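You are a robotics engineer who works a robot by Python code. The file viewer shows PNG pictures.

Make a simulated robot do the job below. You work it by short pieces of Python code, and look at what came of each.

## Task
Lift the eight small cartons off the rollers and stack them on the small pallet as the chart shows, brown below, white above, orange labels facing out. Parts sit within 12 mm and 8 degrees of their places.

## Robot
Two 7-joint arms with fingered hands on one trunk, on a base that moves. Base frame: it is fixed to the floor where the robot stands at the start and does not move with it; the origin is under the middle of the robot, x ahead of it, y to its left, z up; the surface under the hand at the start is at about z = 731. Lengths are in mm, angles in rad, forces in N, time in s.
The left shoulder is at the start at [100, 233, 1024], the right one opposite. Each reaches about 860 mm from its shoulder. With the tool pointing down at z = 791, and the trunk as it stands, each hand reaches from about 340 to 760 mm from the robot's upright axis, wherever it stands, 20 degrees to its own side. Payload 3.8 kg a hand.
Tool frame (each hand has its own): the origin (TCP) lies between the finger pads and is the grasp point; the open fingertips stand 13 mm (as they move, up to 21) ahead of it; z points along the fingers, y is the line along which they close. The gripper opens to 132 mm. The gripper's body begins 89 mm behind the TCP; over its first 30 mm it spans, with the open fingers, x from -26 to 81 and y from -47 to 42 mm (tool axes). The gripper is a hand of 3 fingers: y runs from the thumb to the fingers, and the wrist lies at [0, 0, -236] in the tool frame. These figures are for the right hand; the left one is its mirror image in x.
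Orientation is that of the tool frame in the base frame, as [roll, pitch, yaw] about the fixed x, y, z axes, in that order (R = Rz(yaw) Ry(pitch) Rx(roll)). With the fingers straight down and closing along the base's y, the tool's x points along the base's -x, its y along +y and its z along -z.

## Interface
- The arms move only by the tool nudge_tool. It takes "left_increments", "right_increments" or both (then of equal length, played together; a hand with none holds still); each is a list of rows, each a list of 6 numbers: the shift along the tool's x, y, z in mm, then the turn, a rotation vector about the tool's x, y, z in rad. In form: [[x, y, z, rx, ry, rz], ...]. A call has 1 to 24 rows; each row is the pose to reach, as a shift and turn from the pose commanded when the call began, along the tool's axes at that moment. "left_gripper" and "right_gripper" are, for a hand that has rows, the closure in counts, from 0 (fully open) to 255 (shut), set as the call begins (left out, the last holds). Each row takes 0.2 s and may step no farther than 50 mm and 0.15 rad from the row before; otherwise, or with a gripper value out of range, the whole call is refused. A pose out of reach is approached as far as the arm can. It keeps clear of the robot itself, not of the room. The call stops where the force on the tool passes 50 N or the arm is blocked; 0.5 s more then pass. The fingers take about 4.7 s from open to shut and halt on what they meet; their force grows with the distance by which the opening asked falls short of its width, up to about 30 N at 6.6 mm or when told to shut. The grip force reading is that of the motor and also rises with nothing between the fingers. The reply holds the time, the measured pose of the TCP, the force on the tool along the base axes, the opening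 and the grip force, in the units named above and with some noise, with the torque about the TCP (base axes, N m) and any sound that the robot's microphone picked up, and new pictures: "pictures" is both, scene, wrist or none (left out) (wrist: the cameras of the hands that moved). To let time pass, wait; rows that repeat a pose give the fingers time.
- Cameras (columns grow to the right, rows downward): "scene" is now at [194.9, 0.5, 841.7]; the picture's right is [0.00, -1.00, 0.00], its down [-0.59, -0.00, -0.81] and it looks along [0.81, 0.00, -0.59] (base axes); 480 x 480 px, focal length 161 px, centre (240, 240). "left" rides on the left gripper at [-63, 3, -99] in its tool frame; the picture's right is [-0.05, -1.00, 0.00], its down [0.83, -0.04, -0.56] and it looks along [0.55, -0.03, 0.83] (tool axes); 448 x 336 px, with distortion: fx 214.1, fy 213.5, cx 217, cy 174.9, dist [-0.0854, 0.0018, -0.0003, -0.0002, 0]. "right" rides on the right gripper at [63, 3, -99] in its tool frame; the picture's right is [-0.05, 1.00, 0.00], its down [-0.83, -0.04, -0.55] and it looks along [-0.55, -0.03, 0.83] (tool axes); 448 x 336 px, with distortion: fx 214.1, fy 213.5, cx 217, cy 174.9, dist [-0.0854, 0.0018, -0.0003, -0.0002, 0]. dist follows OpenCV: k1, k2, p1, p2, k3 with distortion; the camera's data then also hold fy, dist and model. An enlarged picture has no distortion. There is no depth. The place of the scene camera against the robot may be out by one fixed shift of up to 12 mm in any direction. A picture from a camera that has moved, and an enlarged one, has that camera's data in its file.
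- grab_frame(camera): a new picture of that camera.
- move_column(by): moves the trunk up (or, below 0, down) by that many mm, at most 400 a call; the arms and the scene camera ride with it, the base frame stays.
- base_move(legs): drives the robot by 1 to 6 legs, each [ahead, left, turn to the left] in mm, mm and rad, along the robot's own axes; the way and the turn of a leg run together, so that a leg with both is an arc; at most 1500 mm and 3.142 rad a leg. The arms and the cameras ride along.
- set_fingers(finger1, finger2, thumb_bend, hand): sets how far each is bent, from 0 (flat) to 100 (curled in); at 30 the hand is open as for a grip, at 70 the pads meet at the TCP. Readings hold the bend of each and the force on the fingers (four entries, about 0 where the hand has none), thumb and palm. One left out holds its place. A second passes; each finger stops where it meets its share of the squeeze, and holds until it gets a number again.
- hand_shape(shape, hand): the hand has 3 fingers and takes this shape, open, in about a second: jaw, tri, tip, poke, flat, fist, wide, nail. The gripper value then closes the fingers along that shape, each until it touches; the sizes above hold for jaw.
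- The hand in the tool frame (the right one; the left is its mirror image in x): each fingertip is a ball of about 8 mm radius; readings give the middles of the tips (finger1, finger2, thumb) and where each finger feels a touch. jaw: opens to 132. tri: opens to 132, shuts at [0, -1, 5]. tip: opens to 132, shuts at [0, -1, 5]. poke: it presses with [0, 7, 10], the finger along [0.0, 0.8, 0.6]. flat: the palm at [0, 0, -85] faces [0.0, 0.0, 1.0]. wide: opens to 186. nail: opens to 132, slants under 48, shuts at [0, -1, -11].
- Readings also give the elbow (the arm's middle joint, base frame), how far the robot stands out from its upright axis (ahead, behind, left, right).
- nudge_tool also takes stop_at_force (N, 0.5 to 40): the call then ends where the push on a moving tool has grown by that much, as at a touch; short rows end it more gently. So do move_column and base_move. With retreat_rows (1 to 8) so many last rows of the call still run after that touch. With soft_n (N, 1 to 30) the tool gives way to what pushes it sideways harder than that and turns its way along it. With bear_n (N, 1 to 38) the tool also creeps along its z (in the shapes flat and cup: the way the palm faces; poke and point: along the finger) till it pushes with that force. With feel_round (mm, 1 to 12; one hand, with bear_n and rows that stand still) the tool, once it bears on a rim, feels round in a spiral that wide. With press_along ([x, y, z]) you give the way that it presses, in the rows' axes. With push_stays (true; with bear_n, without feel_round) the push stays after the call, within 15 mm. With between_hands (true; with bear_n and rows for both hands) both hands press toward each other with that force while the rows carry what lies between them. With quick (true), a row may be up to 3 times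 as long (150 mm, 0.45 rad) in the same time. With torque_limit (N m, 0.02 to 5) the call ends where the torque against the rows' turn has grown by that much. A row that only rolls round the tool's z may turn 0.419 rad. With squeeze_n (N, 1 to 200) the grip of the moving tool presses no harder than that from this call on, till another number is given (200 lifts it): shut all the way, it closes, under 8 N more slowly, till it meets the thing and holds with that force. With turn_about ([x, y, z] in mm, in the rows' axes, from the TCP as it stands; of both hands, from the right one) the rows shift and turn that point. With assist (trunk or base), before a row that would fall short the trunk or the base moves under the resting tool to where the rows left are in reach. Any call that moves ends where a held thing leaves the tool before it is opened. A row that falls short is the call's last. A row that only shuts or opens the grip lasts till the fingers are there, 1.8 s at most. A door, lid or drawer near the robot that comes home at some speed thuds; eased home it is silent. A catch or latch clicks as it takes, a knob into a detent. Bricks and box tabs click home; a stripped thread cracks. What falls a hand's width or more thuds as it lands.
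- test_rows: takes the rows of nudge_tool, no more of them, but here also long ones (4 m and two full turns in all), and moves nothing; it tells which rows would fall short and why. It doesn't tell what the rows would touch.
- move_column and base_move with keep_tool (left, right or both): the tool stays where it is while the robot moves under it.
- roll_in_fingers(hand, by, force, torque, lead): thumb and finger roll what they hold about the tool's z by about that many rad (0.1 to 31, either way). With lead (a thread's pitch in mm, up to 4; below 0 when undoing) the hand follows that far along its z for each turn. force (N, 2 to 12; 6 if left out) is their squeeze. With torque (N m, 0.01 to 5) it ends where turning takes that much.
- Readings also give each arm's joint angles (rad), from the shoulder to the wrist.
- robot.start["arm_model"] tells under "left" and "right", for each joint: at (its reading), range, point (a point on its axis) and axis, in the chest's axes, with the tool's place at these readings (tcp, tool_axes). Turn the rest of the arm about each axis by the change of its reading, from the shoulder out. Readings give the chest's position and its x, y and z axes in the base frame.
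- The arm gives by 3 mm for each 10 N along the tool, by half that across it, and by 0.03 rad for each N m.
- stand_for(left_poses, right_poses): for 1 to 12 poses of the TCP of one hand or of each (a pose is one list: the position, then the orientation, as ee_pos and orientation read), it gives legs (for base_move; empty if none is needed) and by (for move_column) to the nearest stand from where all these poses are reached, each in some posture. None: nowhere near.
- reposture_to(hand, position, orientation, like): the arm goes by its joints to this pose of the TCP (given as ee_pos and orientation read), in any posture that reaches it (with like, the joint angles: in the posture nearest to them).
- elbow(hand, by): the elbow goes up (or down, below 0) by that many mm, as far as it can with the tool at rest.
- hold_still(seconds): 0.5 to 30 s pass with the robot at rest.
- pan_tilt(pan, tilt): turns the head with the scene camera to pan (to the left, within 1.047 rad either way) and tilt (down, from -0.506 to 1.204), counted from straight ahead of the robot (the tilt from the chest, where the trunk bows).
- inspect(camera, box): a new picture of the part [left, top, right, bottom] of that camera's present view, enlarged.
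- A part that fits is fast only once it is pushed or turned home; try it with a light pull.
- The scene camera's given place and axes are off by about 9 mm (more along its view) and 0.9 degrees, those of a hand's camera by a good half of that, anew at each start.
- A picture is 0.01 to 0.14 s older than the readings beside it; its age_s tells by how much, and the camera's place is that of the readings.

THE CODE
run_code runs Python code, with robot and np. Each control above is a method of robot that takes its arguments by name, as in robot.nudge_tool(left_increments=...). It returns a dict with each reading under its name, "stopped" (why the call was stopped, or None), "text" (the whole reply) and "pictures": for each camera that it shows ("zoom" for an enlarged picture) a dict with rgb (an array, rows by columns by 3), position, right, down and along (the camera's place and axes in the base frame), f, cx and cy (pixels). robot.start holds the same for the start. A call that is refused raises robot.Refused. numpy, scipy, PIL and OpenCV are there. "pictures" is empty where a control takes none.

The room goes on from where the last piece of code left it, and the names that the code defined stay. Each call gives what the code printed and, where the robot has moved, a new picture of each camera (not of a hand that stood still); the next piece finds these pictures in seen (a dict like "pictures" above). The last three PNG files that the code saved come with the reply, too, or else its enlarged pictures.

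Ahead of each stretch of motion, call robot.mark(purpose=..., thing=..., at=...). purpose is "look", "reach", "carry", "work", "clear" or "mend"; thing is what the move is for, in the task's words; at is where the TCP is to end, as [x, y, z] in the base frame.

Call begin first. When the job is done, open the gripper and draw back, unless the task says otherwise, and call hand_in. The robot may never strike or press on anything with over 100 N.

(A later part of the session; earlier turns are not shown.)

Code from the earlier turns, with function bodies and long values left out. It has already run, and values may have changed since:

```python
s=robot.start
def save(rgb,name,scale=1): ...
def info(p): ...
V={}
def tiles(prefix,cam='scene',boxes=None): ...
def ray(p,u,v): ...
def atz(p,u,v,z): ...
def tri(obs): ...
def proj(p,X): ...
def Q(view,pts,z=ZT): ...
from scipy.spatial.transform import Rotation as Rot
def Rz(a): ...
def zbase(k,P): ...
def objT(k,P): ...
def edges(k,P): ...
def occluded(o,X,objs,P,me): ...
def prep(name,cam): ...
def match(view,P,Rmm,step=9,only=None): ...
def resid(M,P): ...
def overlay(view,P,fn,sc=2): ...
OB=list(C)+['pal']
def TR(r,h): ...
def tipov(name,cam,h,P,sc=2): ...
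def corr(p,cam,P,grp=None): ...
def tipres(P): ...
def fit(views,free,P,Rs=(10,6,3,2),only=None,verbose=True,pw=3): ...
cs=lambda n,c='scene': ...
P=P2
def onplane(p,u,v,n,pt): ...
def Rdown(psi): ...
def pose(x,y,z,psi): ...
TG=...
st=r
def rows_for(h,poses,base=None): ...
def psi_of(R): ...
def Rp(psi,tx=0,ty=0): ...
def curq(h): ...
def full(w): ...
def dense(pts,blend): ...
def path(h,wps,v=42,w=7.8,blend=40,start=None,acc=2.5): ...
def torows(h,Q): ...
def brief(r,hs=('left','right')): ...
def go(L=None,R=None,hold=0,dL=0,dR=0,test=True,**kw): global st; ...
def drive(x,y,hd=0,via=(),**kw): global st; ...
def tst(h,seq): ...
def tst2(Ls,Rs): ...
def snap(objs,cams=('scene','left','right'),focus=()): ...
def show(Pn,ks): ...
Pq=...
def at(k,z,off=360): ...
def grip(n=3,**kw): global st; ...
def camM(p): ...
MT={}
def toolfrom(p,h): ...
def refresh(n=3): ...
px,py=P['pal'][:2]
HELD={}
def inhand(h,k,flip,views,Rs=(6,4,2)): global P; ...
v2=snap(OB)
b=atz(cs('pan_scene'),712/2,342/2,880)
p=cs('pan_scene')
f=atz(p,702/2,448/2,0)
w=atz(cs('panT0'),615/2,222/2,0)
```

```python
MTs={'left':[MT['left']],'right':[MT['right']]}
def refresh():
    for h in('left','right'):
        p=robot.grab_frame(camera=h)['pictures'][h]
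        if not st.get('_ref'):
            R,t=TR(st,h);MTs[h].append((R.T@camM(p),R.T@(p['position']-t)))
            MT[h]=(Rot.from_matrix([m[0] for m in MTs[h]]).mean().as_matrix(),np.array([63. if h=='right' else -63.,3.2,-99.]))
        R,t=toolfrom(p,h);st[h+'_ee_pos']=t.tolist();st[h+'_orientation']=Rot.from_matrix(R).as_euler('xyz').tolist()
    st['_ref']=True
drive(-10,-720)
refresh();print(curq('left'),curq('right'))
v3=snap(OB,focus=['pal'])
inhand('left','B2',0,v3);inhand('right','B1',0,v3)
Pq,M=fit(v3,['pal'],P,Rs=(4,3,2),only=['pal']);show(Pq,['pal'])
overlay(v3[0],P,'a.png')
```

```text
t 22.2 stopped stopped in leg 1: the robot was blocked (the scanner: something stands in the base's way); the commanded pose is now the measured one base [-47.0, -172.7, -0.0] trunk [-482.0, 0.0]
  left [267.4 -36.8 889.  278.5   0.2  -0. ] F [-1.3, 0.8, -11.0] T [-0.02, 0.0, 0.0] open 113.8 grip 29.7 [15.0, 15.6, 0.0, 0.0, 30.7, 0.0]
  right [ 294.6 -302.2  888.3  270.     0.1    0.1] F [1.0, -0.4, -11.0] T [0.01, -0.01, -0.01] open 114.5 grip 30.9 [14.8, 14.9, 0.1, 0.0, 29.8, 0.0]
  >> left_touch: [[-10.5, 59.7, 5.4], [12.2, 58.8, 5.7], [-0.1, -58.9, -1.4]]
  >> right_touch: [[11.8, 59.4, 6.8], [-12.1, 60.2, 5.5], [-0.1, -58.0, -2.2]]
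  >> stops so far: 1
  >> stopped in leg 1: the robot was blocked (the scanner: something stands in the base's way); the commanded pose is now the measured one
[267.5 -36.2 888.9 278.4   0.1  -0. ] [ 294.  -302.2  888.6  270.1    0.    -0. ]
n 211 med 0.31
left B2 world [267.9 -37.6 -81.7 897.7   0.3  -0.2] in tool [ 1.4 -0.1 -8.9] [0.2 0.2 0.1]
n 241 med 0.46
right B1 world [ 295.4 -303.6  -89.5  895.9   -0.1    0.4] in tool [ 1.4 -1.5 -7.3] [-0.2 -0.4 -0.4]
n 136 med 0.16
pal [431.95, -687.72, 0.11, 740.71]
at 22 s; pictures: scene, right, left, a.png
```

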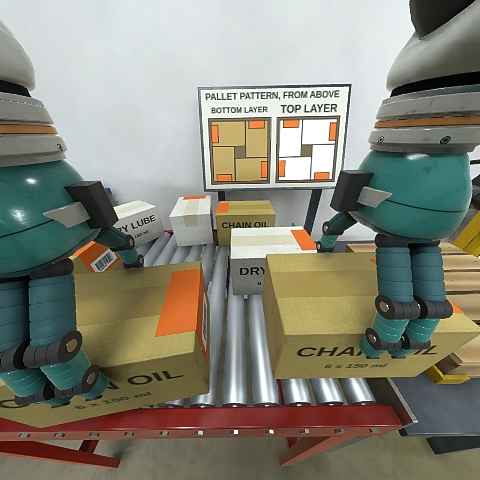

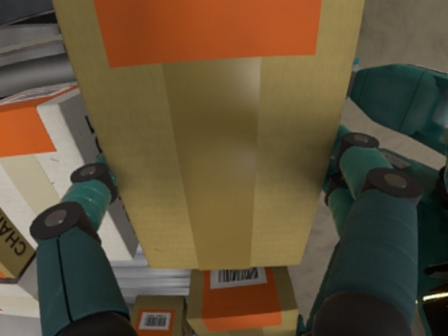

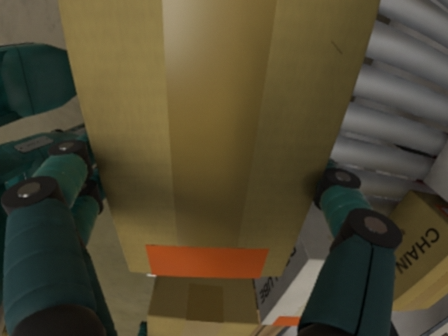

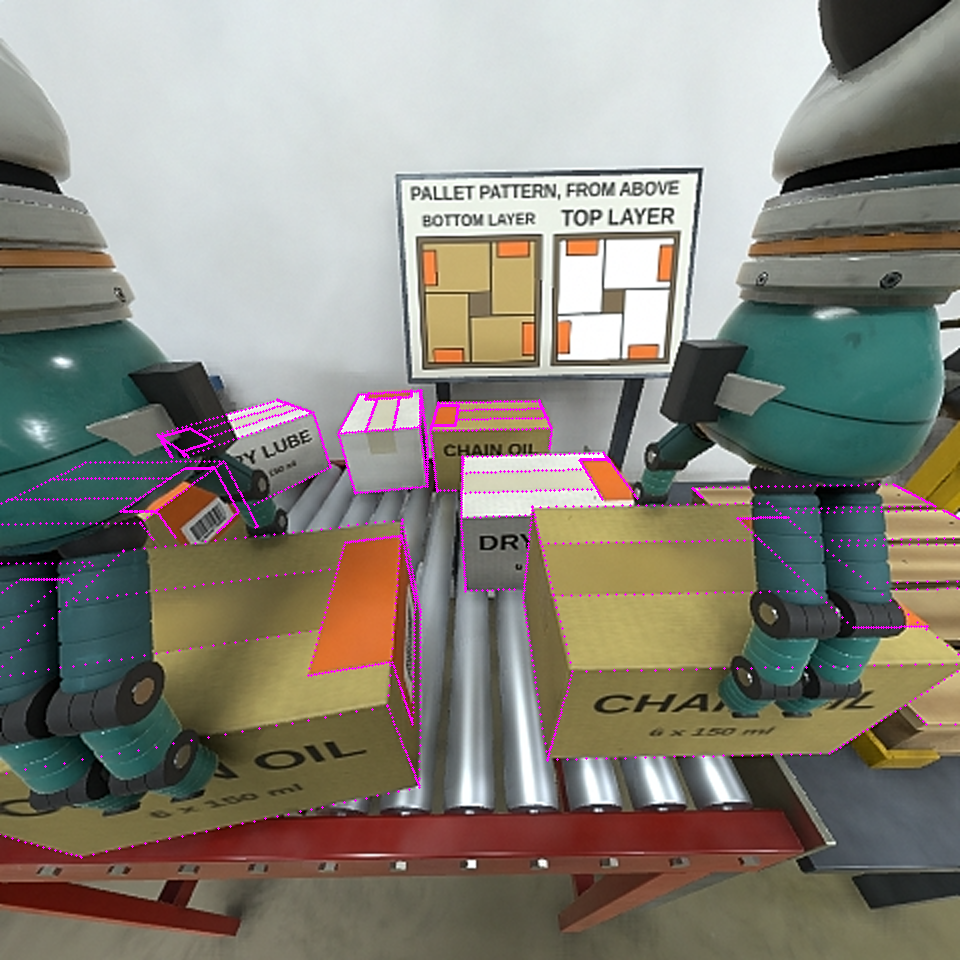

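```python
print('table leg',atz(cs('down'),712/2,538/2,0),atz(cs('s3_scene'),872/2,908/2,0),atz(cs('s3_scene'),857/2,878/2,0),'conv leg',atz(cs('s3_scene'),562/2,932/2,0))
drive(-10,-695,via=[(-165,-380)])
refresh();print(curq('left'),curq('right'))
v3=snap(OB,focus=['pal'])
inhand('left','B2',0,v3);inhand('right','B1',0,v3)
Pq,M=fit(v3,['pal'],P,Rs=(4,3,2),only=['pal']);show(Pq,['pal'])
overlay(v3[0],P,'a.png')
```

```text
table leg [ 228.1 -918.     0. ] [ 226.1 -915.8    0. ] [ 262.7 -922.9    0. ] conv leg [ 202.5 -311.5    0. ]
t 27.4 stopped None base [-10.7, -683.5, -0.002] trunk [-482.0, 0.0]
  left [ 304.  -552.3  887.7  278.5    0.1   -0.1] F [-0.1, -1.1, -9.9] T [0.01, 0.01, 0.02] open 113.7 grip 29.9 [14.7, 15.5, 0.0, 0.1, 30.3, 0.0]
  right [ 331.  -816.9  886.7  270.     0.1    0.1] F [0.1, -0.2, -10.5] T [0.03, -0.02, -0.03] open 114.9 grip 29.9 [14.6, 14.6, 0.0, 0.0, 29.4, 0.1]
  >> left_touch: [[-10.4, 58.3, 5.8], [11.7, 59.3, 6.5], [-0.8, -58.8, -1.5]]
  >> right_touch: [[11.8, 60.0, 5.8], [-12.3, 59.3, 6.0], [0.1, -58.7, -1.8]]
  >> stops so far: 1
[ 304.3 -552.5  888.6  278.5    0.1   -0.1] [ 332.  -818.6  888.1  270.1    0.     0. ]
n 311 med 0.35
left B2 world [ 304.8 -553.9  -81.6  897.4    0.3   -0. ] in tool [ 1.4 -0.3 -8.8] [0.2 0.2 0. ]
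n 306 med 0.32
right B1 world [ 332.5 -819.9  -89.9  894.9   -0.     0.2] in tool [ 1.3 -0.5 -6.9] [-0.  -0.3 -0. ]
n 421 med 0.23
pal [431.09, -686.71, 0.07, 740.13]
at 27 s; pictures: scene, right, left, a.png
```

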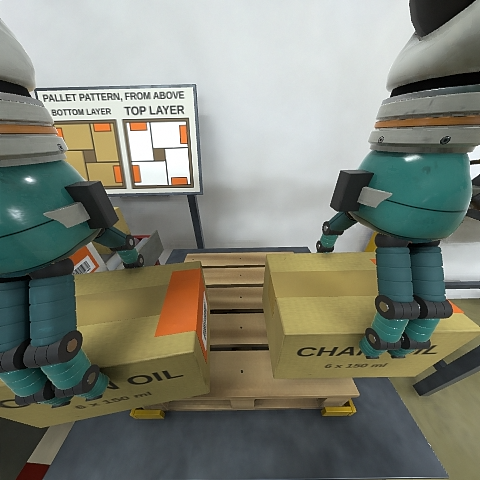

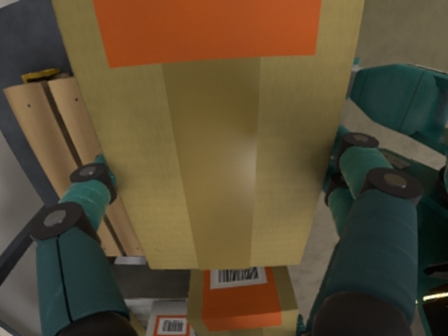

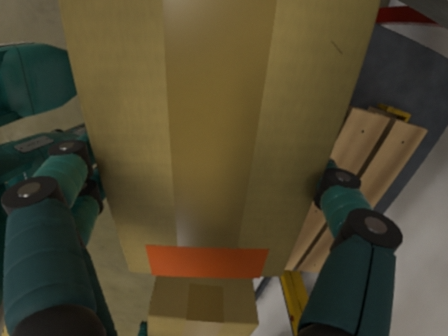

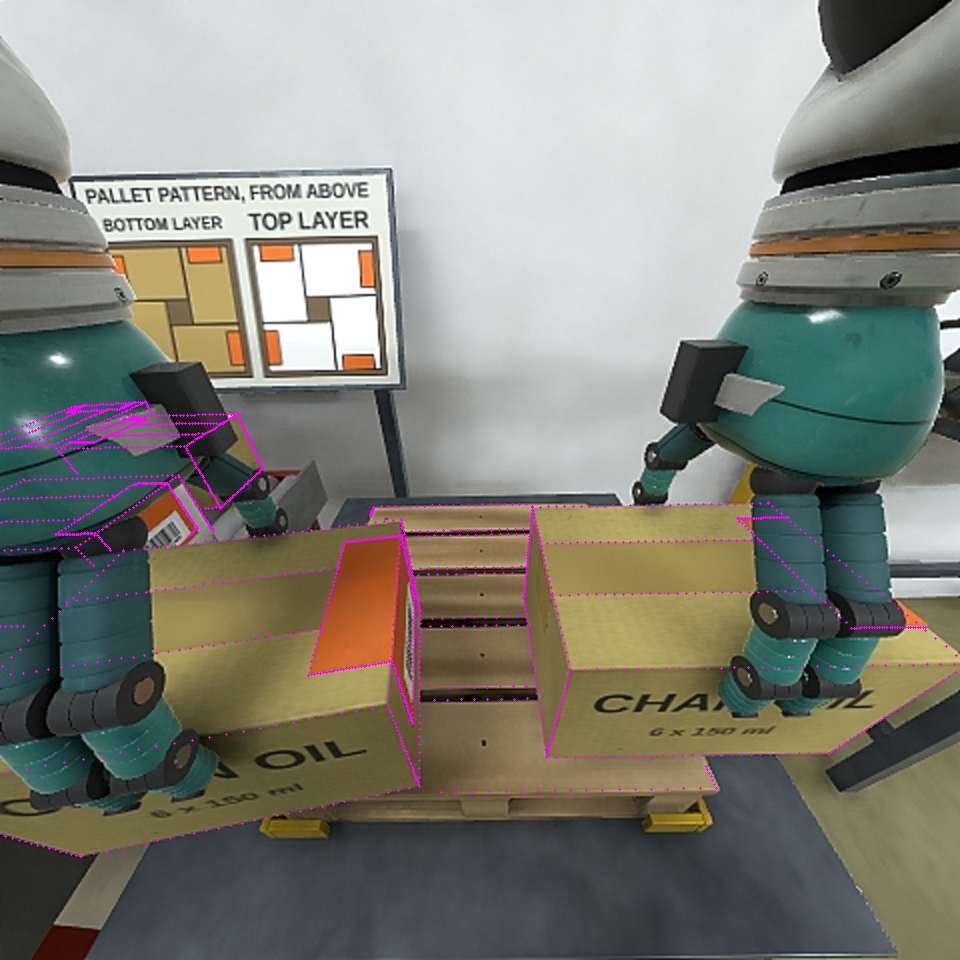

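```python
P['pal']=np.array([431.5,-687.2,0.1,740.0]);px,py=P['pal'][:2]
def tgt(k,g=1.5):
    x,y,a=TG[k];return np.array([px+x+g*np.sign(x),py+y+g*np.sign(y)]),a
def boxpts(R,t):
    return np.array([[a*90,b*60,c] for a in(1,-1) for b in(1,-1) for c in(0,-110)])@R.T+t
def sep(A,B):
    a,b=boxpts(*A),boxpts(*B);best=-1e9
    for ax in list(A[0].T)+list(B[0].T):
        u,v=a@ax,b@ax;best=max(best,u.min()-v.max(),v.min()-u.max())
    return best
FING=np.array([[x,y*sg,z] for x,sg in((12,1),(-12,1),(0,-1)) for y,z in((74.5,5),(70.5,-17),(58,-49))],float)
def ptbox(X,B):
    q=np.abs((X-B[1])@B[0]+[0,0,55])-[90,60,55];return (np.linalg.norm(np.maximum(q,0),axis=1)+np.minimum(q.max(1),0)).min()
def check(L=None,R=None,dL=0,dR=0,held={},static=()):
    Qs={h:np.vstack([np.tile(curq(h),(d+1,1))]+([Q] if Q is not None else [])) for h,Q,d in(('left',L,dL),('right',R,dR))}
    n=max(map(len,Qs.values()));res={}
    for u in np.arange(0,n-.99,.25):
        B={k:objT(k,P) for k in static};F={}
        for h,Q in Qs.items():
            q=np.array([np.interp(u,np.arange(len(Q)),Q[:,i]) for i in range(6)]);Rt=Rp(*q[3:]);F[h]=FING@Rt.T+q[:3]
            if h in held: Rr,tr=HELD[(h,held[h])];B[held[h]]=(Rt@Rr,q[:3]+Rt@tr)
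        for h in Qs:
            for k in B:
                if k==held.get(h):continue
                it=[((h+'F',k),ptbox(F[h],B[k])-9)]+([((held[h],k),sep(B[held[h]],B[k]))] if h in held else [])
                for key,d in it:
                    if key not in res or d<res[key][0]:res[key]=(round(float(d),1),float(u))
    print('rows',n-1,{k:v for k,v in res.items() if v[0]<45});return min([v[0] for v in res.values()]+[99])
def placeq(h,k,xy,yaw,top,psi):
    Rr,tr=HELD[(h,k)];Rt=Rz(np.radians(yaw))@Rr.T;t=np.array([*xy,top])-Rt@tr
    a=psi
    for i in range(4): e=np.degrees(Rot.from_matrix(Rdown(a).T@Rt).as_rotvec());a-=e[2]
    return np.array([*t,a,e[0],e[1]])
def up(q,dz,dx=0,dy=0): return q+[dx,dy,dz,0,0,0]
def tail(Q,q,zs=(3,1,0)): return np.vstack([Q]+[up(q,z) for z in zs])
qN=placeq('left','B2',*tgt('bN'),848.2,270);print(qN)
QR=path('right',[(430,-900,889,310),(520,-905,889,360)])
QL=tail(path('left',[up(qN,47),up(qN,7)],v=36),qN)
m=check(QL,QR,dL=4,held={'left':'B2','right':'B1'})
assert m>25
robot.mark(purpose='carry',thing='brown carton, near place of the bottom layer',at=qN[:3].tolist())
go(L=QL,R=QR,dL=4,hold=1)
refresh();v4=snap(OB,focus=['pal']);inhand('left','B2',0,v4);inhand('right','B1',0,v4);print(tgt('bN'))
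```

```text
[ 338.7 -748.2  839.4  270.    -0.2   -0.2]
rows 16 {('B2', 'B1'): (19.8, 11.0), ('B1', 'B2'): (19.8, 11.0)}
Traceback (most recent call last):
  File "code26", line 41, in <module>
    assert m>25
           ^^^^
AssertionError
at 27 s; pictures: none, as the robot has not moved
```

```python
m=check(QL,QR,dL=6,held={'left':'B2','right':'B1'})
assert m>30
robot.mark(purpose='carry',thing='brown carton, near place of the bottom layer',at=qN[:3].tolist())
go(L=QL,R=QR,dL=6,hold=1)
refresh();v4=snap(OB,focus=['pal']);inhand('left','B2',0,v4);inhand('right','B1',0,v4);print(tgt('bN'))
```

```text
rows 18 {('B2', 'B1'): (30.8, 13.0), ('B1', 'B2'): (30.8, 13.0)}
t 31.5 stopped None base [-10.9, -683.1, -0.002] trunk [-482.0, 0.0]
  left [ 339.1 -746.6  839.7  270.2    0.1   -0.1] F [-0.4, 0.0, -10.6] T [-0.01, 0.0, -0.03] open 113.6 grip 30.5 [14.1, 15.7, 0.0, 0.1, 29.7, 0.1]
  right [ 518.7 -905.9  890.1  359.7   -0.4    0.2] F [0.0, -0.6, -10.0] T [0.0, 0.0, 0.0] open 114.8 grip 29.8 [14.6, 14.6, 0.0, 0.0, 29.2, 0.0]
  >> left_touch: [[-10.6, 59.3, 6.4], [12.2, 58.9, 6.2], [-0.4, -59.1, -2.0]]
  >> right_touch: [[12.0, 59.5, 6.4], [-11.6, 58.8, 5.4], [-0.2, -59.0, -2.4]]
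  >> left joints allow a turn about the tool's z of: [4.538, -1.396]
  >> right joints allow a turn about the tool's z of: [3.84, -2.094]
  >> stops so far: 1
n 137 med 0.31
left B2 world [ 340.9 -748.7  -89.9  848.5    0.     0.1] in tool [ 0.8 -0.4 -8.7] [ 0.   0.1 -0.1]
n 224 med 0.43
right B1 world [ 521.4 -904.4    0.2  897.5   -1.7    0.4] in tool [ 1.5 -0.3 -7. ] [-1.3 -0.6 -0.5]
(array([ 339. , -749.7]), -90)
at 32 s; pictures: scene, right, left, 128_zoom.png
```

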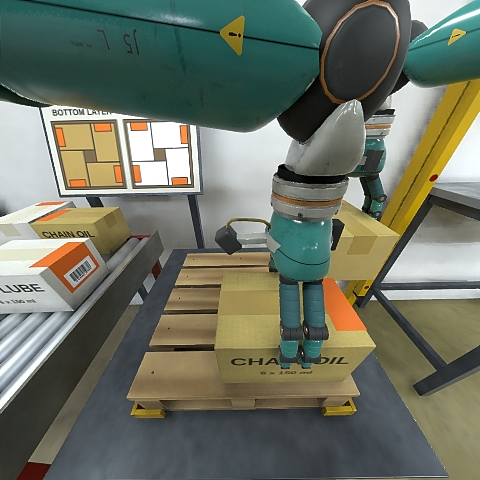

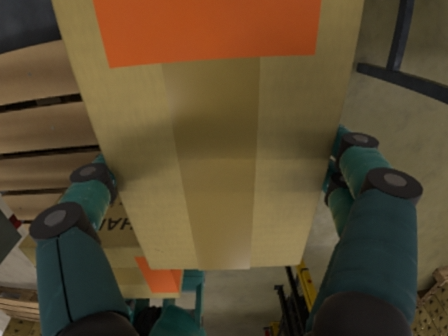

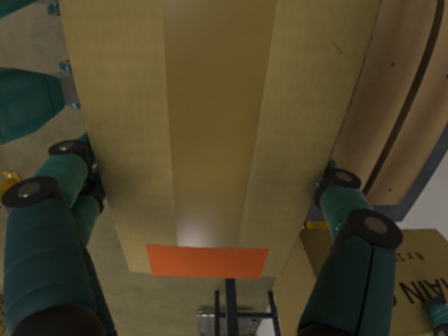

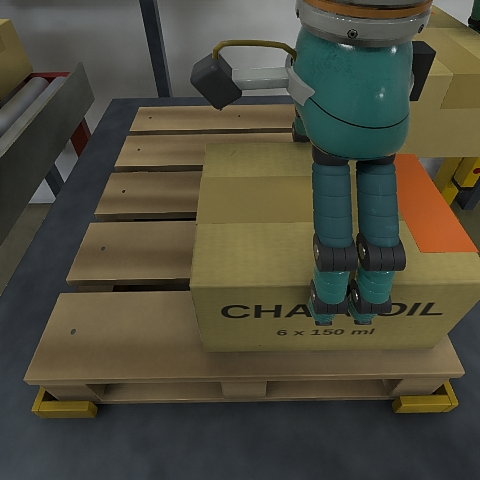

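```python
q=curq('left')
go(L=np.array([up(q,-1,-1,-.5),up(q,-2,-1,-.5),up(q,-3,-1,-.5),up(q,-4,-1,-.5),up(q,-5,-1,-.5)]),stop_at_force=6)
refresh();print(curq('left'))
```

```text
t 33.1 stopped stopped in row 5 (left hand): the force on the tool changed by as much as was asked; the commanded pose now lies on the row's line, as far along as the tool got base [-11.0, -683.1, -0.002] trunk [-482.0, 0.0]
  left [ 336.6 -748.3  840.4  270.2    0.    -0. ] F [0.3, 0.4, -9.5] T [-0.04, 0.06, -0.02] open 113.4 grip 29.7 [14.2, 15.7, 0.0, 0.0, 29.7, 0.0]
  >> left_touch: [[-10.7, 58.1, 6.1], [12.0, 58.6, 6.0], [-0.1, -59.6, -3.5]]
  >> right_touch: [[11.9, 58.9, 6.4], [-12.6, 58.7, 5.6], [0.1, -58.4, -1.5]]
  >> left joints allow a turn about the tool's z of: [4.538, -1.396]
  >> stops so far: 1
  >> stopped in row 5 (left hand): the force on the tool changed by as much as was asked; the commanded pose now lies on the row's line, as far along as the tool got
[ 336.9 -749.3  839.7  270.1   -0.1   -0.1]
at 33 s; pictures: scene
```

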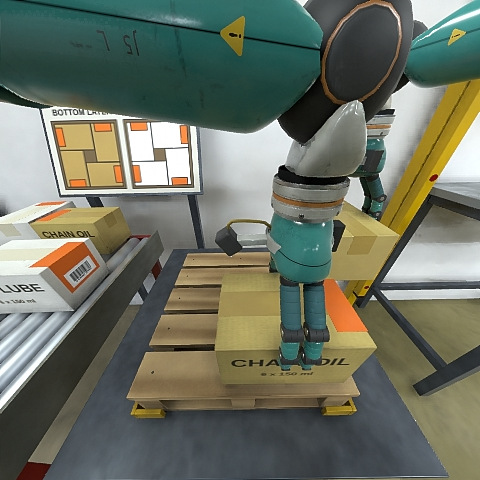

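```python
def placed(h,k):
    R,t=TR(st,h);Rr,tr=HELD[(h,k)];c=t+R@tr
    P[k+'p']=np.array([c[0],c[1],psi_of(R@Rr)]);OB[OB.index(k)]=k+'p';print(k,'placed',P[k+'p'])
placed('left','B2')
inhand('right','B1',0,v3)
qR=placeq('right','B1',*tgt('bR'),846.2,360);qR[4:]=0;print(qR)
q=curq('left');bx,by,_=st['robot x, y, heading']
QL=path('left',[up(q,65),(bx+396,by+243,905,269.2)],blend=35)
QR=tail(path('right',[up(qR,45,20,-5),up(qR,9,4,0)],v=30),qR,(4.5,2,0))
m=check(QL,QR,dL=3,dR=9,held={'right':'B1'},static=['B2p','W1'])
robot.mark(purpose='carry',thing='brown carton, right place of the bottom layer',at=qR[:3].tolist())
go(L=QL,R=QR,dL=3,dR=9,hold=1,left_gripper=0)
refresh();v5=snap(OB,focus=['pal','B2p']);inhand('right','B1',0,v5);print(tgt('bR'))
Pq,M=fit(v5,['pal','B2p'],P,Rs=(4,3,2),only=['pal','B2p']);show(Pq,['pal','B2p'])
overlay(v5[0],P,'a.png')
```

```text
B2 placed [ 337.3 -750.1  -89.8]
n 273 med 0.36
right B1 world [ 332.5 -820.   -89.8  895.1   -0.1    0.2] in tool [ 1.4 -0.5 -7. ] [-0.2 -0.2 -0.2]
[ 492.6 -780.2  839.2  359.8    0.     0. ]
rows 20 {('leftF', 'B2p'): (3.5, 0.0), ('B1', 'B2p'): (6.0, 20.0)}
t 38.2 stopped None base [-10.9, -683.1, -0.002] trunk [-482.0, 0.0]
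  left [ 386.8 -438.6  906.4  269.1    0.1   -0.1] F [0.6, 0.1, 0.6] T [0.04, -0.03, -0.01] open 132.0 grip 0.1 [0.1, 0.1, 0.0, 0.1, 0.1, 0.0]
  right [ 492.4 -779.5  839.9  359.6    0.2    0.2] F [0.5, 0.7, -8.5] T [0.01, -0.01, -0.03] open 114.1 grip 29.5 [14.7, 14.6, 0.0, 0.0, 29.3, 0.0]
  >> right_touch: [[12.3, 58.8, 6.2], [-12.1, 58.6, 6.4], [0.2, -59.0, -1.5]]
  >> left joints allow a turn about the tool's z of: [4.014, -1.92]
  >> right joints allow a turn about the tool's z of: [3.665, -2.443]
  >> stops so far: 1
n 242 med 0.44
right B1 world [ 494.1 -779.8   -0.1  849.1   -0.3    0.2] in tool [ 1.6  0.3 -7.4] [-0.4 -0.3 -0.3]
(array([ 494. , -779.7]), 0)
n 1320 med 0.32
pal [431.27, -689.07, 0.06, 739.63]
B2p [339.16, -749.51, -89.93]
at 38 s; pictures: scene, right, left, a.png
```

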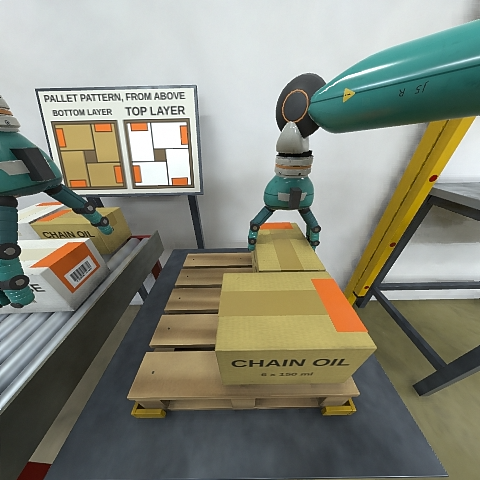

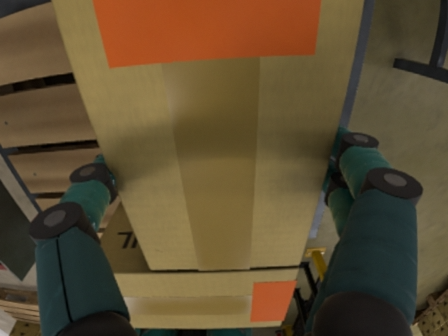

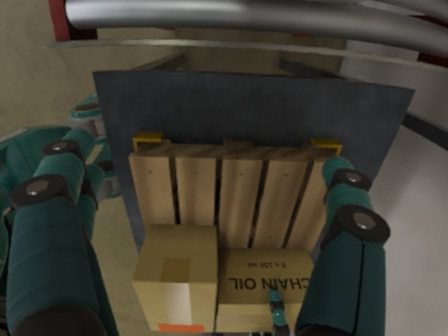

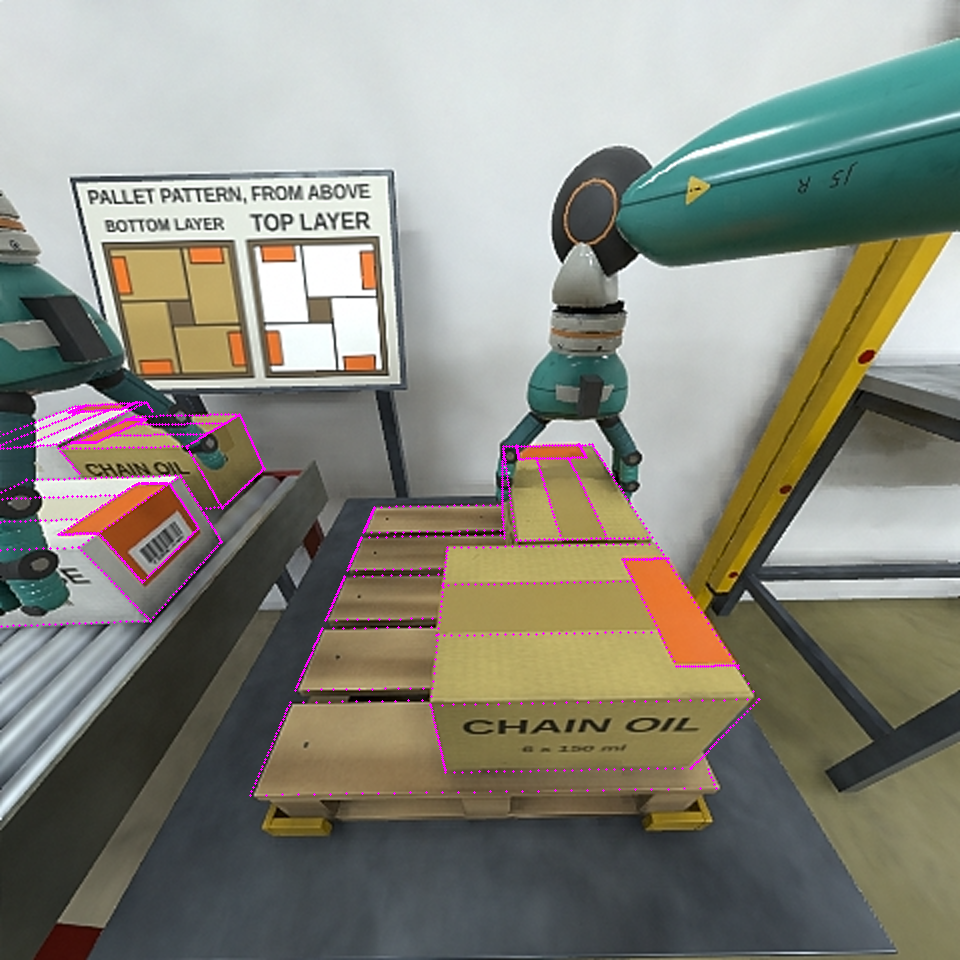

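```python
P['B2p']=Pq['B2p'];P['pal']=np.array([431.4,-688.0,0.1,739.7]);px,py=P['pal'][:2]
placed('right','B1')
LEGS=np.array([(202,-311),(202,-351),(202,311),(226,-460),(226,-420),(226,-916)],float)
def segd(a,b):
    d=b-a;u=np.clip((LEGS-a)@d/(d@d),0,1);return np.linalg.norm(LEGS-a-u[:,None]*d,axis=1).min()
def via(b,m=306):
    a=np.array(st['robot x, y, heading'][:2]);b=np.array(b,float);best=None
    for x in range(-260,-90,5):
        for y in range(-520,-180,10):
            v=np.array([x,y],float)
            if min(segd(a,v),segd(v,b))>=m:
                c=np.linalg.norm(v-a)+np.linalg.norm(v-b)
                if best is None or c<best[0]:best=(c,(x,y))
    print('via',best);return [best[1]]
q=curq('right');bx,by,_=st['robot x, y, heading']
QR=path('right',[up(q,65),(bx+598,by-190,905,270)],blend=30)
check(None,QR,dR=3,static=['B1p','B2p'])
robot.mark(purpose='clear',thing='brown carton',at=QR[-1][:3].tolist())
go(R=QR,dR=3,right_gripper=0)
refresh();v6=snap(OB,focus=['pal','B1p'])
Pq,M=fit(v6,['pal','B2p','B1p'],P,Rs=(4,3,2),only=['pal','B2p','B1p']);show(Pq,['pal','B2p','B1p'])
P['B1p']=Pq['B1p'];P['B2p']=Pq['B2p']
print('chart bl',tri([(cs('up_scene'),505/2,372/2),(cs('s5_scene'),116/2,391/2)]),'br',tri([(cs('up_scene'),801/2,369/2),(cs('s5_scene'),407/2,389/2)]),'tl',tri([(cs('up_scene'),498/2,137/2),(cs('s5_scene'),70/2,177/2)]))
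robot.mark(purpose='reach',thing='other two brown cartons',at=[660,-190,838])
drive(62,0,via=via((62,0)))
refresh();v7=snap(OB,focus=['B3','B4','W3','W4','W1'])
ks=['B3','B4','W1','W2','W3','W4']
Pq,M=fit(v7,ks,P,Rs=(4,3,2),only=ks);show(Pq,ks)
```

```text
B1 placed [ 494.1 -779.8   -0.1]
rows 18 {('rightF', 'B1p'): (5.0, 3.0)}
t 43.7 stopped None base [-10.9, -683.1, -0.002] trunk [-482.0, 0.0]
  right [ 587.  -873.7  903.2  270.4    0.    -0.3] F [0.1, 0.6, -0.8] T [0.01, 0.01, -0.01] open 132.4 grip 0.0 [0.1, 0.0, 0.1, 0.1, 0.0, 0.0]
  >> right joints allow a turn about the tool's z of: [2.443, -3.491]
  >> stops so far: 1
n 1757 med 0.31
pal [431.16, -689.45, 0.08, 739.98]
B2p [339.1, -749.75, -89.94]
B1p [492.64, -780.54, -0.22]
chart bl (array([764.3, -45.6, 877.9]), [0.9, 0.9]) br (array([ 773.6, -559. ,  869.7]), [0.3, 0.3]) tl (array([ 902.3,  -35.8, 1185.2]), [1.3, 1.3])
via (np.float64(810.8601418036274), (-185, -290))
t 50.6 stopped None base [62.2, -1.4, -0.0] trunk [-482.0, -1.0]
  left [457.1 243.6 907.  269.3   0.3  -0.3] F [0.1, -0.4, 0.3] T [-0.01, 0.01, 0.05] open 132.0 grip 0.0 [0.1, 0.0, 0.0, 0.1, 0.0, 0.0]
  right [ 657.4 -189.6  904.5  270.4    0.1   -0.3] F [0.1, -0.2, -1.0] T [0.04, -0.01, -0.01] open 132.4 grip 0.0 [0.1, 0.1, 0.1, 0.0, 0.0, 0.1]
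  >> stops so far: 1
n 2917 med 0.26
B3 [460.85, 242.57, -90.78]
B4 [661.47, -191.0, 89.94]
W1 [462.16, -243.7, -88.48]
W2 [290.7, 242.07, -90.25]
W3 [695.08, -11.81, 7.96]
W4 [643.99, 209.22, 144.69]
at 51 s; pictures: scene, right, left, 162_zoom.png, 163_zoom.png, 164_zoom.png
```

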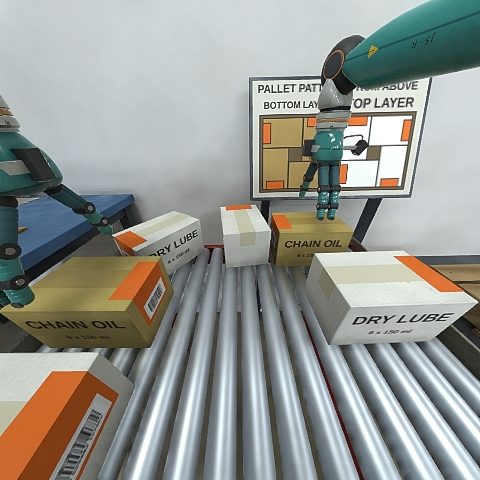

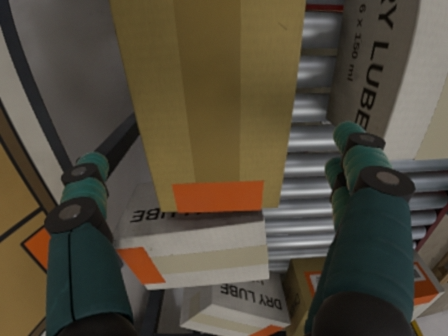

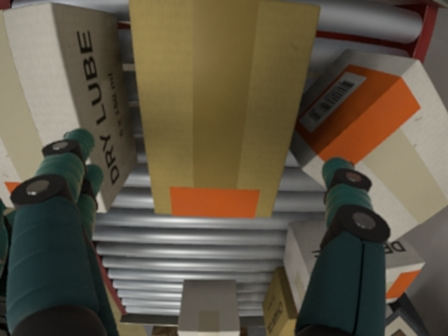

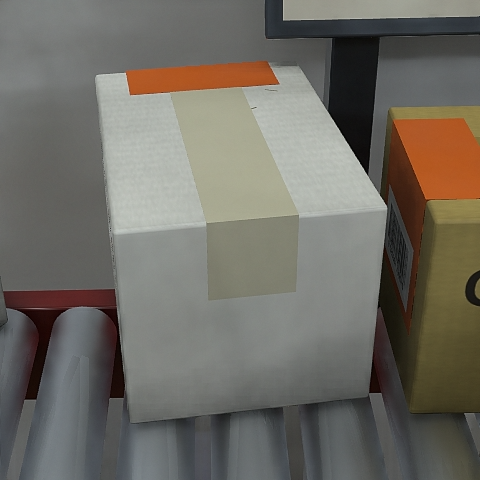

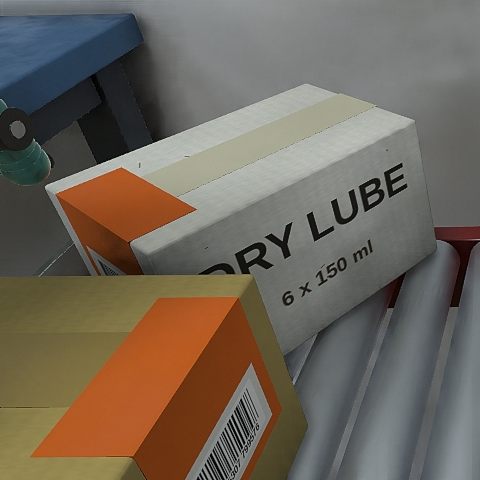

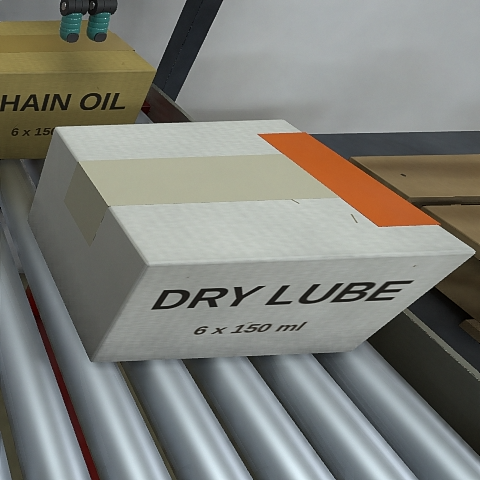

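```python
for k in ks:P[k]=Pq[k]
P['pal']=np.array([431.2,-689.0,0.1,739.8]);px,py=P['pal'][:2]
ZG=837.5
QL=path('left',[at('B3',880),at('B3',ZG)],v=20);QR=path('right',[at('B4',880,180),at('B4',ZG,180)],v=20)
assert check(QL,QR,static=ks)>0
go(L=QL,R=QR)
assert abs(st['left_force'][2])<4 and abs(st['right_force'][2])<4
grip(n=4,left_gripper=255,right_gripper=255)
assert 108<st['left_opening']<120 and 108<st['right_opening']<120
refresh()
for h,k in(('left','B3'),('right','B4')):
    R,t=TR(st,h);Rc,tc=objT(k,P);HELD[(h,k)]=(R.T@Rc,R.T@(tc-t));print(HELD[(h,k)][1])
ql,qr=curq('left'),curq('right')
QL=path('left',[up(ql,60,-8),up(ql,140,-15)],v=30);QR=path('right',[up(qr,50,-4),up(qr,140,-40)],v=30)
assert check(QL,QR,held={'left':'B3','right':'B4'},static=['W1','W2','W3','W4'])>8
robot.mark(purpose='carry',thing='two brown cartons',at=[*tgt('bF')[0],838])
go(L=QL,R=QR)
refresh();v8=snap(OB);inhand('left','B3',0,v8);inhand('right','B4',1,v8)
```

```text
rows 6 {('leftF', 'B3'): (2.7, 6.0), ('leftF', 'W2'): (26.5, 4.0), ('leftF', 'W4'): (8.4, 6.0), ('rightF', 'B4'): (2.7, 6.0)}
t 52.8 stopped None base [62.5, -1.1, -0.0] trunk [-482.0, -1.0]
  left [462.3 241.1 836.4 269.3   0.3  -0.3] F [-0.4, 0.9, -0.1] T [-0.03, 0.01, 0.03] open 132.0 grip 0.1 [0.1, 0.0, 0.0, 0.1, 0.0, 0.0]
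  right [ 662.7 -193.5  838.7  269.8    0.1    0.3] F [-1.1, -0.3, 0.4] T [0.02, 0.02, 0.01] open 132.4 grip 0.1 [0.0, 0.0, 0.0, 0.0, 0.1, 0.0]
  >> left joints allow a turn about the tool's z of: [4.014, -1.92]
  >> right joints allow a turn about the tool's z of: [2.443, -3.491]
  >> stops so far: 1
t 54.5 stopped None base [62.5, -1.1, -0.0] trunk [-482.0, -1.0]
  left [462.3 241.1 836.5 269.3   0.2  -0.3] F [0.6, -1.2, 0.9] T [0.01, 0.04, 0.01] open 112.7 grip 30.4 [14.9, 14.9, 0.0, 0.1, 29.9, 0.0]
  right [ 662.8 -193.1  838.9  269.9    0.3    0.4] F [-0.5, 0.7, 0.8] T [-0.02, -0.14, 0.0] open 113.9 grip 29.6 [15.0, 15.0, 0.0, 0.0, 29.3, 0.0]
  >> left_mean force: [-0.08, 0.03, 0.01]
  >> left_touch: [[-12.3, 60.0, 6.1], [12.1, 60.5, 6.1], [-0.1, -57.6, 0.1]]
  >> right_mean force: [-0.79, 0.11, -0.06]
  >> right_touch: [[11.9, 59.9, 5.0], [-11.5, 60.0, 4.6], [-0.1, -58.0, -0.2]]
  >> left joints allow a turn about the tool's z of: [4.014, -1.92]
  >> right joints allow a turn about the tool's z of: [2.443, -3.491]
  >> stops so far: 1
[ -2.2   1.5 -11.6]
[-1.6  0.7 -9.8]
rows 7 {('leftF', 'W2'): (25.5, 1.5), ('B3', 'W2'): (34.3, 7.0), ('leftF', 'W4'): (5.8, 0.0), ('B3', 'W4'): (15.4, 0.0), ('B4', 'W1'): (38.2, 7.0), ('B4', 'W3'): (17.3, 5.5)}
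Traceback (most recent call last):
  File "code31", line 16, in <module>
    assert check(QL,QR,held={'left':'B3','right':'B4'},static=['W1','W2','W3','W4'])>8
           ^^^^^^^^^^^^^^^^^^^^^^^^^^^^^^^^^^^^^^^^^^^^^^^^^^^^^^^^^^^^^^^^^^^^^^^^^^^
AssertionError
at 55 s; pictures: scene, right, left
```

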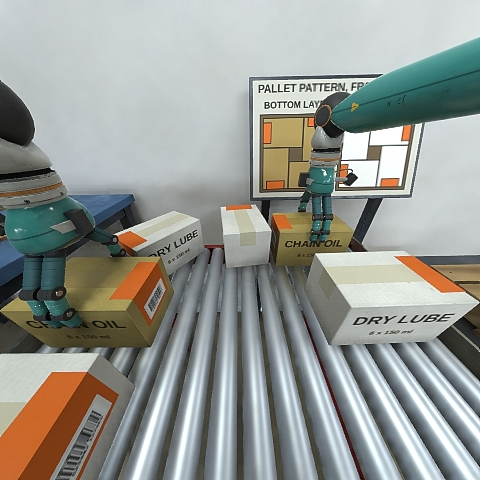

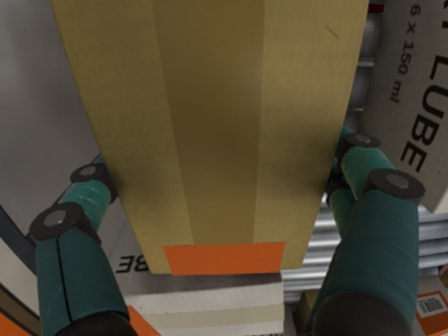

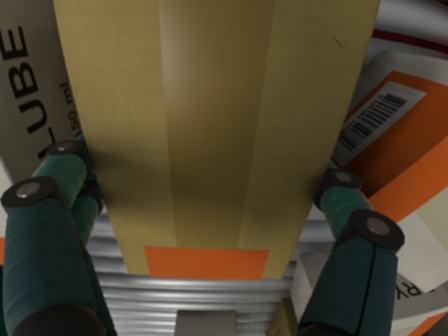

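```python
robot.mark(purpose='carry',thing='two brown cartons',at=[*tgt('bF')[0],838])
go(L=QL,R=QR)
refresh();v8=snap(OB);inhand('left','B3',0,v8);inhand('right','B4',1,v8)
```

```text
t 56.8 stopped None base [62.5, -1.1, -0.0] trunk [-482.0, -1.0]
  left [448.1 241.8 976.1 269.2   0.   -0.1] F [0.9, -0.6, -10.6] T [0.03, -0.04, -0.02] open 112.8 grip 30.2 [15.1, 15.0, 0.0, 0.0, 30.2, 0.1]
  right [ 623.5 -190.3  977.4  269.9    0.     0.3] F [0.0, 0.6, -9.8] T [-0.03, 0.01, 0.0] open 113.6 grip 29.9 [14.9, 15.0, 0.0, 0.1, 29.9, 0.1]
  >> left_touch: [[-12.4, 60.0, 6.4], [11.5, 59.4, 6.1], [-0.1, -57.2, -1.3]]
  >> right_touch: [[12.3, 60.7, 5.7], [-11.1, 59.2, 6.2], [-0.2, -57.7, -2.2]]
  >> left joints allow a turn about the tool's z of: [4.014, -1.92]
  >> right joints allow a turn about the tool's z of: [2.269, -3.665]
  >> stops so far: 1
n 212 med 0.29
left B3 world [447.  243.4 -90.8 987.2   0.3  -0.7] in tool [ -1.3   0.5 -10.8] [ 0.1  0.8 -0.1]
n 245 med 0.42
right B4 world [ 623.6 -189.8   90.   988.3    0.6   -0.2] in tool [-0.4 -0.  -9.4] [-0.6 -0.4 -0.1]
at 57 s; pictures: scene, right, left
```

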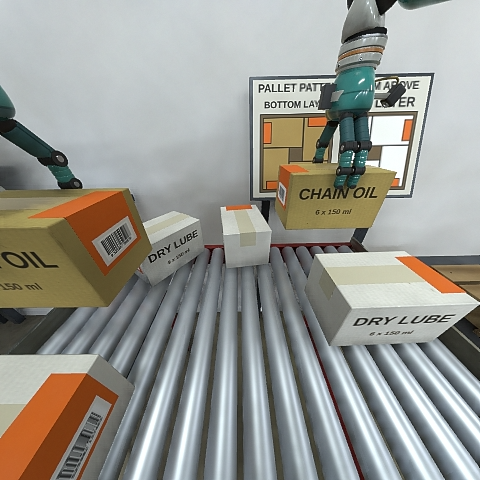

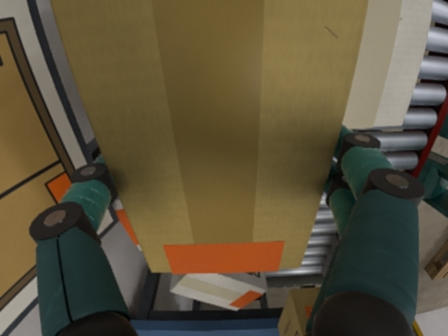

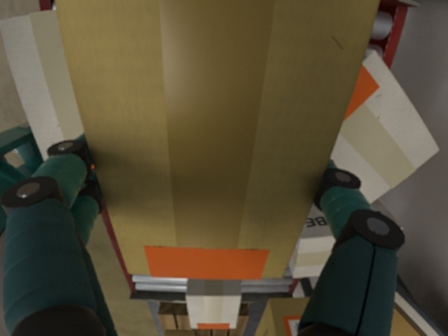

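```python
drive(0,-683,via=via((0,-683)))
refresh();v9=snap(OB,focus=['pal','B1p']);inhand('left','B3',0,v9);inhand('right','B4',1,v9)
ks=['pal','B2p','B1p'];Pq,M=fit(v9,ks,P,Rs=(4,3,2),only=ks);show(Pq,ks)
qF=placeq('right','B4',*tgt('bF'),846,270);qF[4:]=0;print(qF)
xyL,_=tgt('bL');qL=placeq('left','B3',xyL+[0,26],180,846,180);qL[4:]=0;print(qL)
QR=tail(path('right',[up(qF,137,4,22),up(qF,60,2,12),up(qF,9,0,3)],v=36),qF,(4.5,2,0))
QL=path('left',[(360,-420,930,180)])
check(QL,QR,held={'left':'B3','right':'B4'},static=['W1','B1p','B2p'])
print(robot.test_rows(right_increments=torows('right',QR),left_increments=torows('left',np.vstack([QL]+[QL[-1]]*24)[:len(QR)]))['text'])
```

```text
via (np.float64(833.1233396344405), (-205, -320))
t 63.6 stopped None base [0.1, -679.6, -0.003] trunk [-483.0, -1.0]
  left [ 388.6 -438.3  975.6  268.8    0.1   -0.1] F [-0.7, 0.8, -11.1] T [-0.01, -0.02, -0.03] open 112.8 grip 30.0 [15.1, 15.0, 0.0, 0.0, 30.1, 0.0]
  right [ 559.8 -871.6  978.1  269.6   -0.     0.2] F [-1.1, 0.0, -10.4] T [0.0, -0.02, 0.01] open 112.4 grip 30.2 [15.0, 15.1, 0.1, 0.0, 30.1, 0.0]
  >> left_touch: [[-12.4, 59.8, 6.5], [12.4, 60.4, 6.1], [0.0, -58.6, -1.2]]
  >> right_touch: [[12.8, 60.7, 6.4], [-11.7, 59.7, 5.8], [0.2, -58.2, -1.4]]
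  >> stops so far: 1
n 230 med 0.24
left B3 world [ 387.6 -436.9  -91.   986.6    0.    -0.3] in tool [ -2.    0.6 -10.1] [-0.1  0.5 -0. ]
n 308 med 0.36
right B4 world [ 560.4 -870.3   89.4  988.4    0.2    0.2] in tool [-0.8  0.  -9.9] [-0.1 -0.   0.2]
n 1217 med 0.19
pal [431.0, -689.54, 0.15, 740.21]
B2p [338.85, -749.72, -89.9]
B1p [493.56, -780.39, -0.19]
[ 523.8 -627.3  836.1  270.2    0.     0. ]
[ 366.8 -571.1  835.9  180.     0.     0. ]
rows 16 {('B3', 'W1'): (-5.0, 9.0), ('B4', 'B1p'): (3.9, 14.0)}
every row is in reach
left fingertips at the last pose, as now bent (base frame): [[373.0, -354.0, 926.0], [349.0, -354.0, 926.0], [361.0, -483.0, 927.0]]
right fingertips at the last pose, as now bent (base frame): [[460.0, -641.0, 833.0], [460.0, -617.0, 833.0], [589.0, -628.0, 835.0]]
at 64 s; pictures: scene, right, left, 186_zoom.png, 187_zoom.png
```

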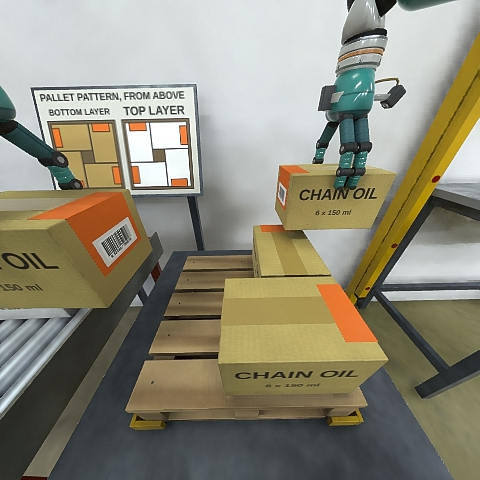

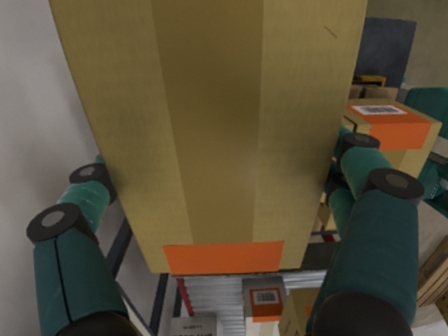

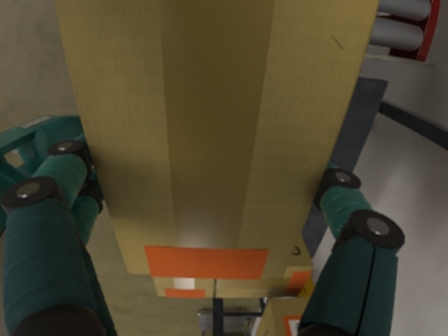

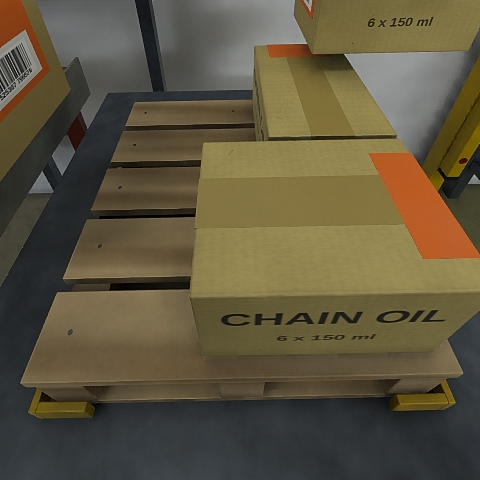

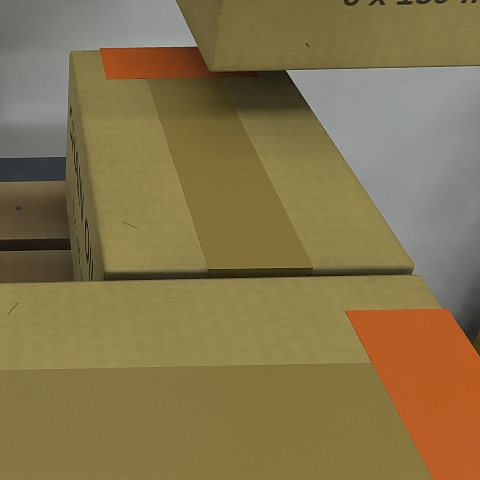

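```python
P['B2p']=Pq['B2p'];P['B1p']=Pq['B1p']
qF=up(qF,0,0,0.8)
QR=tail(path('right',[up(qF,139,4,28),up(qF,60,2,14),up(qF,9,0,3)],v=36),qF,(4.5,2,0))
QL=path('left',[(350,-425,976,180)])
assert check(QL,QR,held={'left':'B3','right':'B4'},static=['W1','B1p','B2p'])>3
robot.mark(purpose='carry',thing='brown carton, far place of the bottom layer',at=qF[:3].tolist())
go(L=QL,R=QR,hold=1)
refresh();v10=snap(OB,focus=['B4']);inhand('right','B4',1,v10);inhand('left','B3',0,v10);print(tgt('bF'))
```

```text
rows 16 {('B3', 'W1'): (25.8, 12.5), ('B4', 'B1p'): (4.6, 16.0)}
t 68.0 stopped None base [0.2, -679.9, -0.003] trunk [-483.0, -1.0]
  left [ 351.3 -424.   978.4  180.1    0.    -0.5] F [0.3, 0.5, -10.8] T [-0.01, 0.02, 0.03] open 112.8 grip 29.9 [15.3, 15.0, 0.1, 0.1, 30.3, 0.0]
  right [ 525.8 -628.1  840.   269.9    0.4    0.1] F [0.2, -0.9, -10.0] T [0.0, 0.07, -0.01] open 112.3 grip 30.3 [14.9, 15.0, 0.1, 0.0, 30.2, 0.0]
  >> left_touch: [[-12.1, 60.4, 6.0], [11.4, 59.8, 5.3], [0.0, -58.3, -0.6]]
  >> right_touch: [[11.8, 59.1, 5.4], [-12.2, 59.2, 6.4], [0.8, -59.1, -0.6]]
  >> left joints allow a turn about the tool's z of: [2.443, -3.316]
  >> right joints allow a turn about the tool's z of: [2.094, -3.84]
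  >> stops so far: 1
n 180 med 0.39
right B4 world [ 525.7 -625.2   90.4  848.2   -0.    -0.8] in tool [-0.7  0.  -9. ] [-0.5 -0.9 -0.4]
n 118 med 0.33
left B3 world [ 351.1 -423.6 -179.7  989.    -0.2    0.8] in tool [ -0.1   0.8 -11.3] [-0.3 -0.2 -0.3]
(array([ 523.7, -626.5]), 90)
at 68 s; pictures: scene, right, left, 197_zoom.png
```

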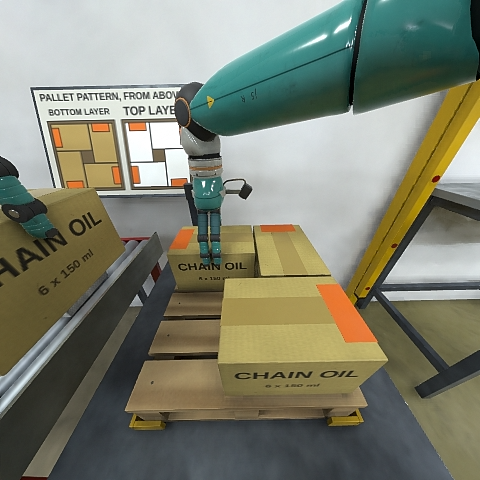

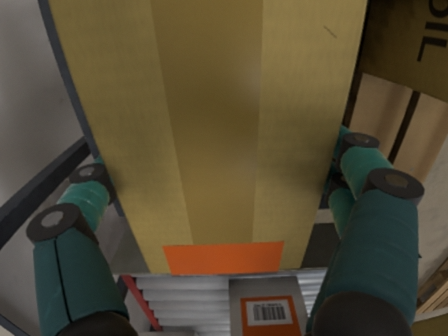

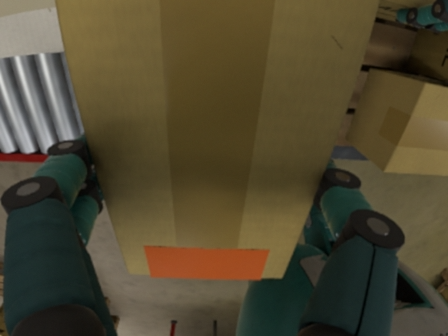

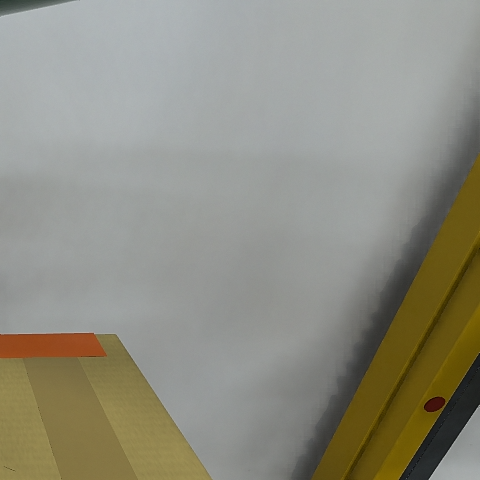

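```python
q=curq('right');print(q)
go(R=np.array([up(q,-2,-.7),up(q,-3.5,-.7)]))
refresh();print(curq('right'))
```

```text
[ 525.8 -625.9  839.3  269.9    0.5    0.1]
t 68.8 stopped None base [0.2, -679.9, -0.003] trunk [-483.0, -1.0]
  right [ 525.7 -628.1  837.3  270.     0.3    0.1] F [3.2, 0.7, -2.9] T [-0.01, 0.16, 0.04] open 112.2 grip 29.6 [14.2, 14.1, 0.0, 0.0, 31.2, 0.1]
  >> left_touch: [[-11.3, 59.6, 6.5], [11.7, 59.7, 6.2], [-0.3, -57.6, -0.1]]
  >> right_touch: [[12.0, 59.8, 7.1], [-12.6, 58.6, 5.9], [-0.3, -59.3, -1.1]]
  >> right joints allow a turn about the tool's z of: [2.094, -3.84]
  >> stops so far: 1
[ 525.  -627.3  839.5  270.1    0.2    0.1]
at 69 s; pictures: scene
```

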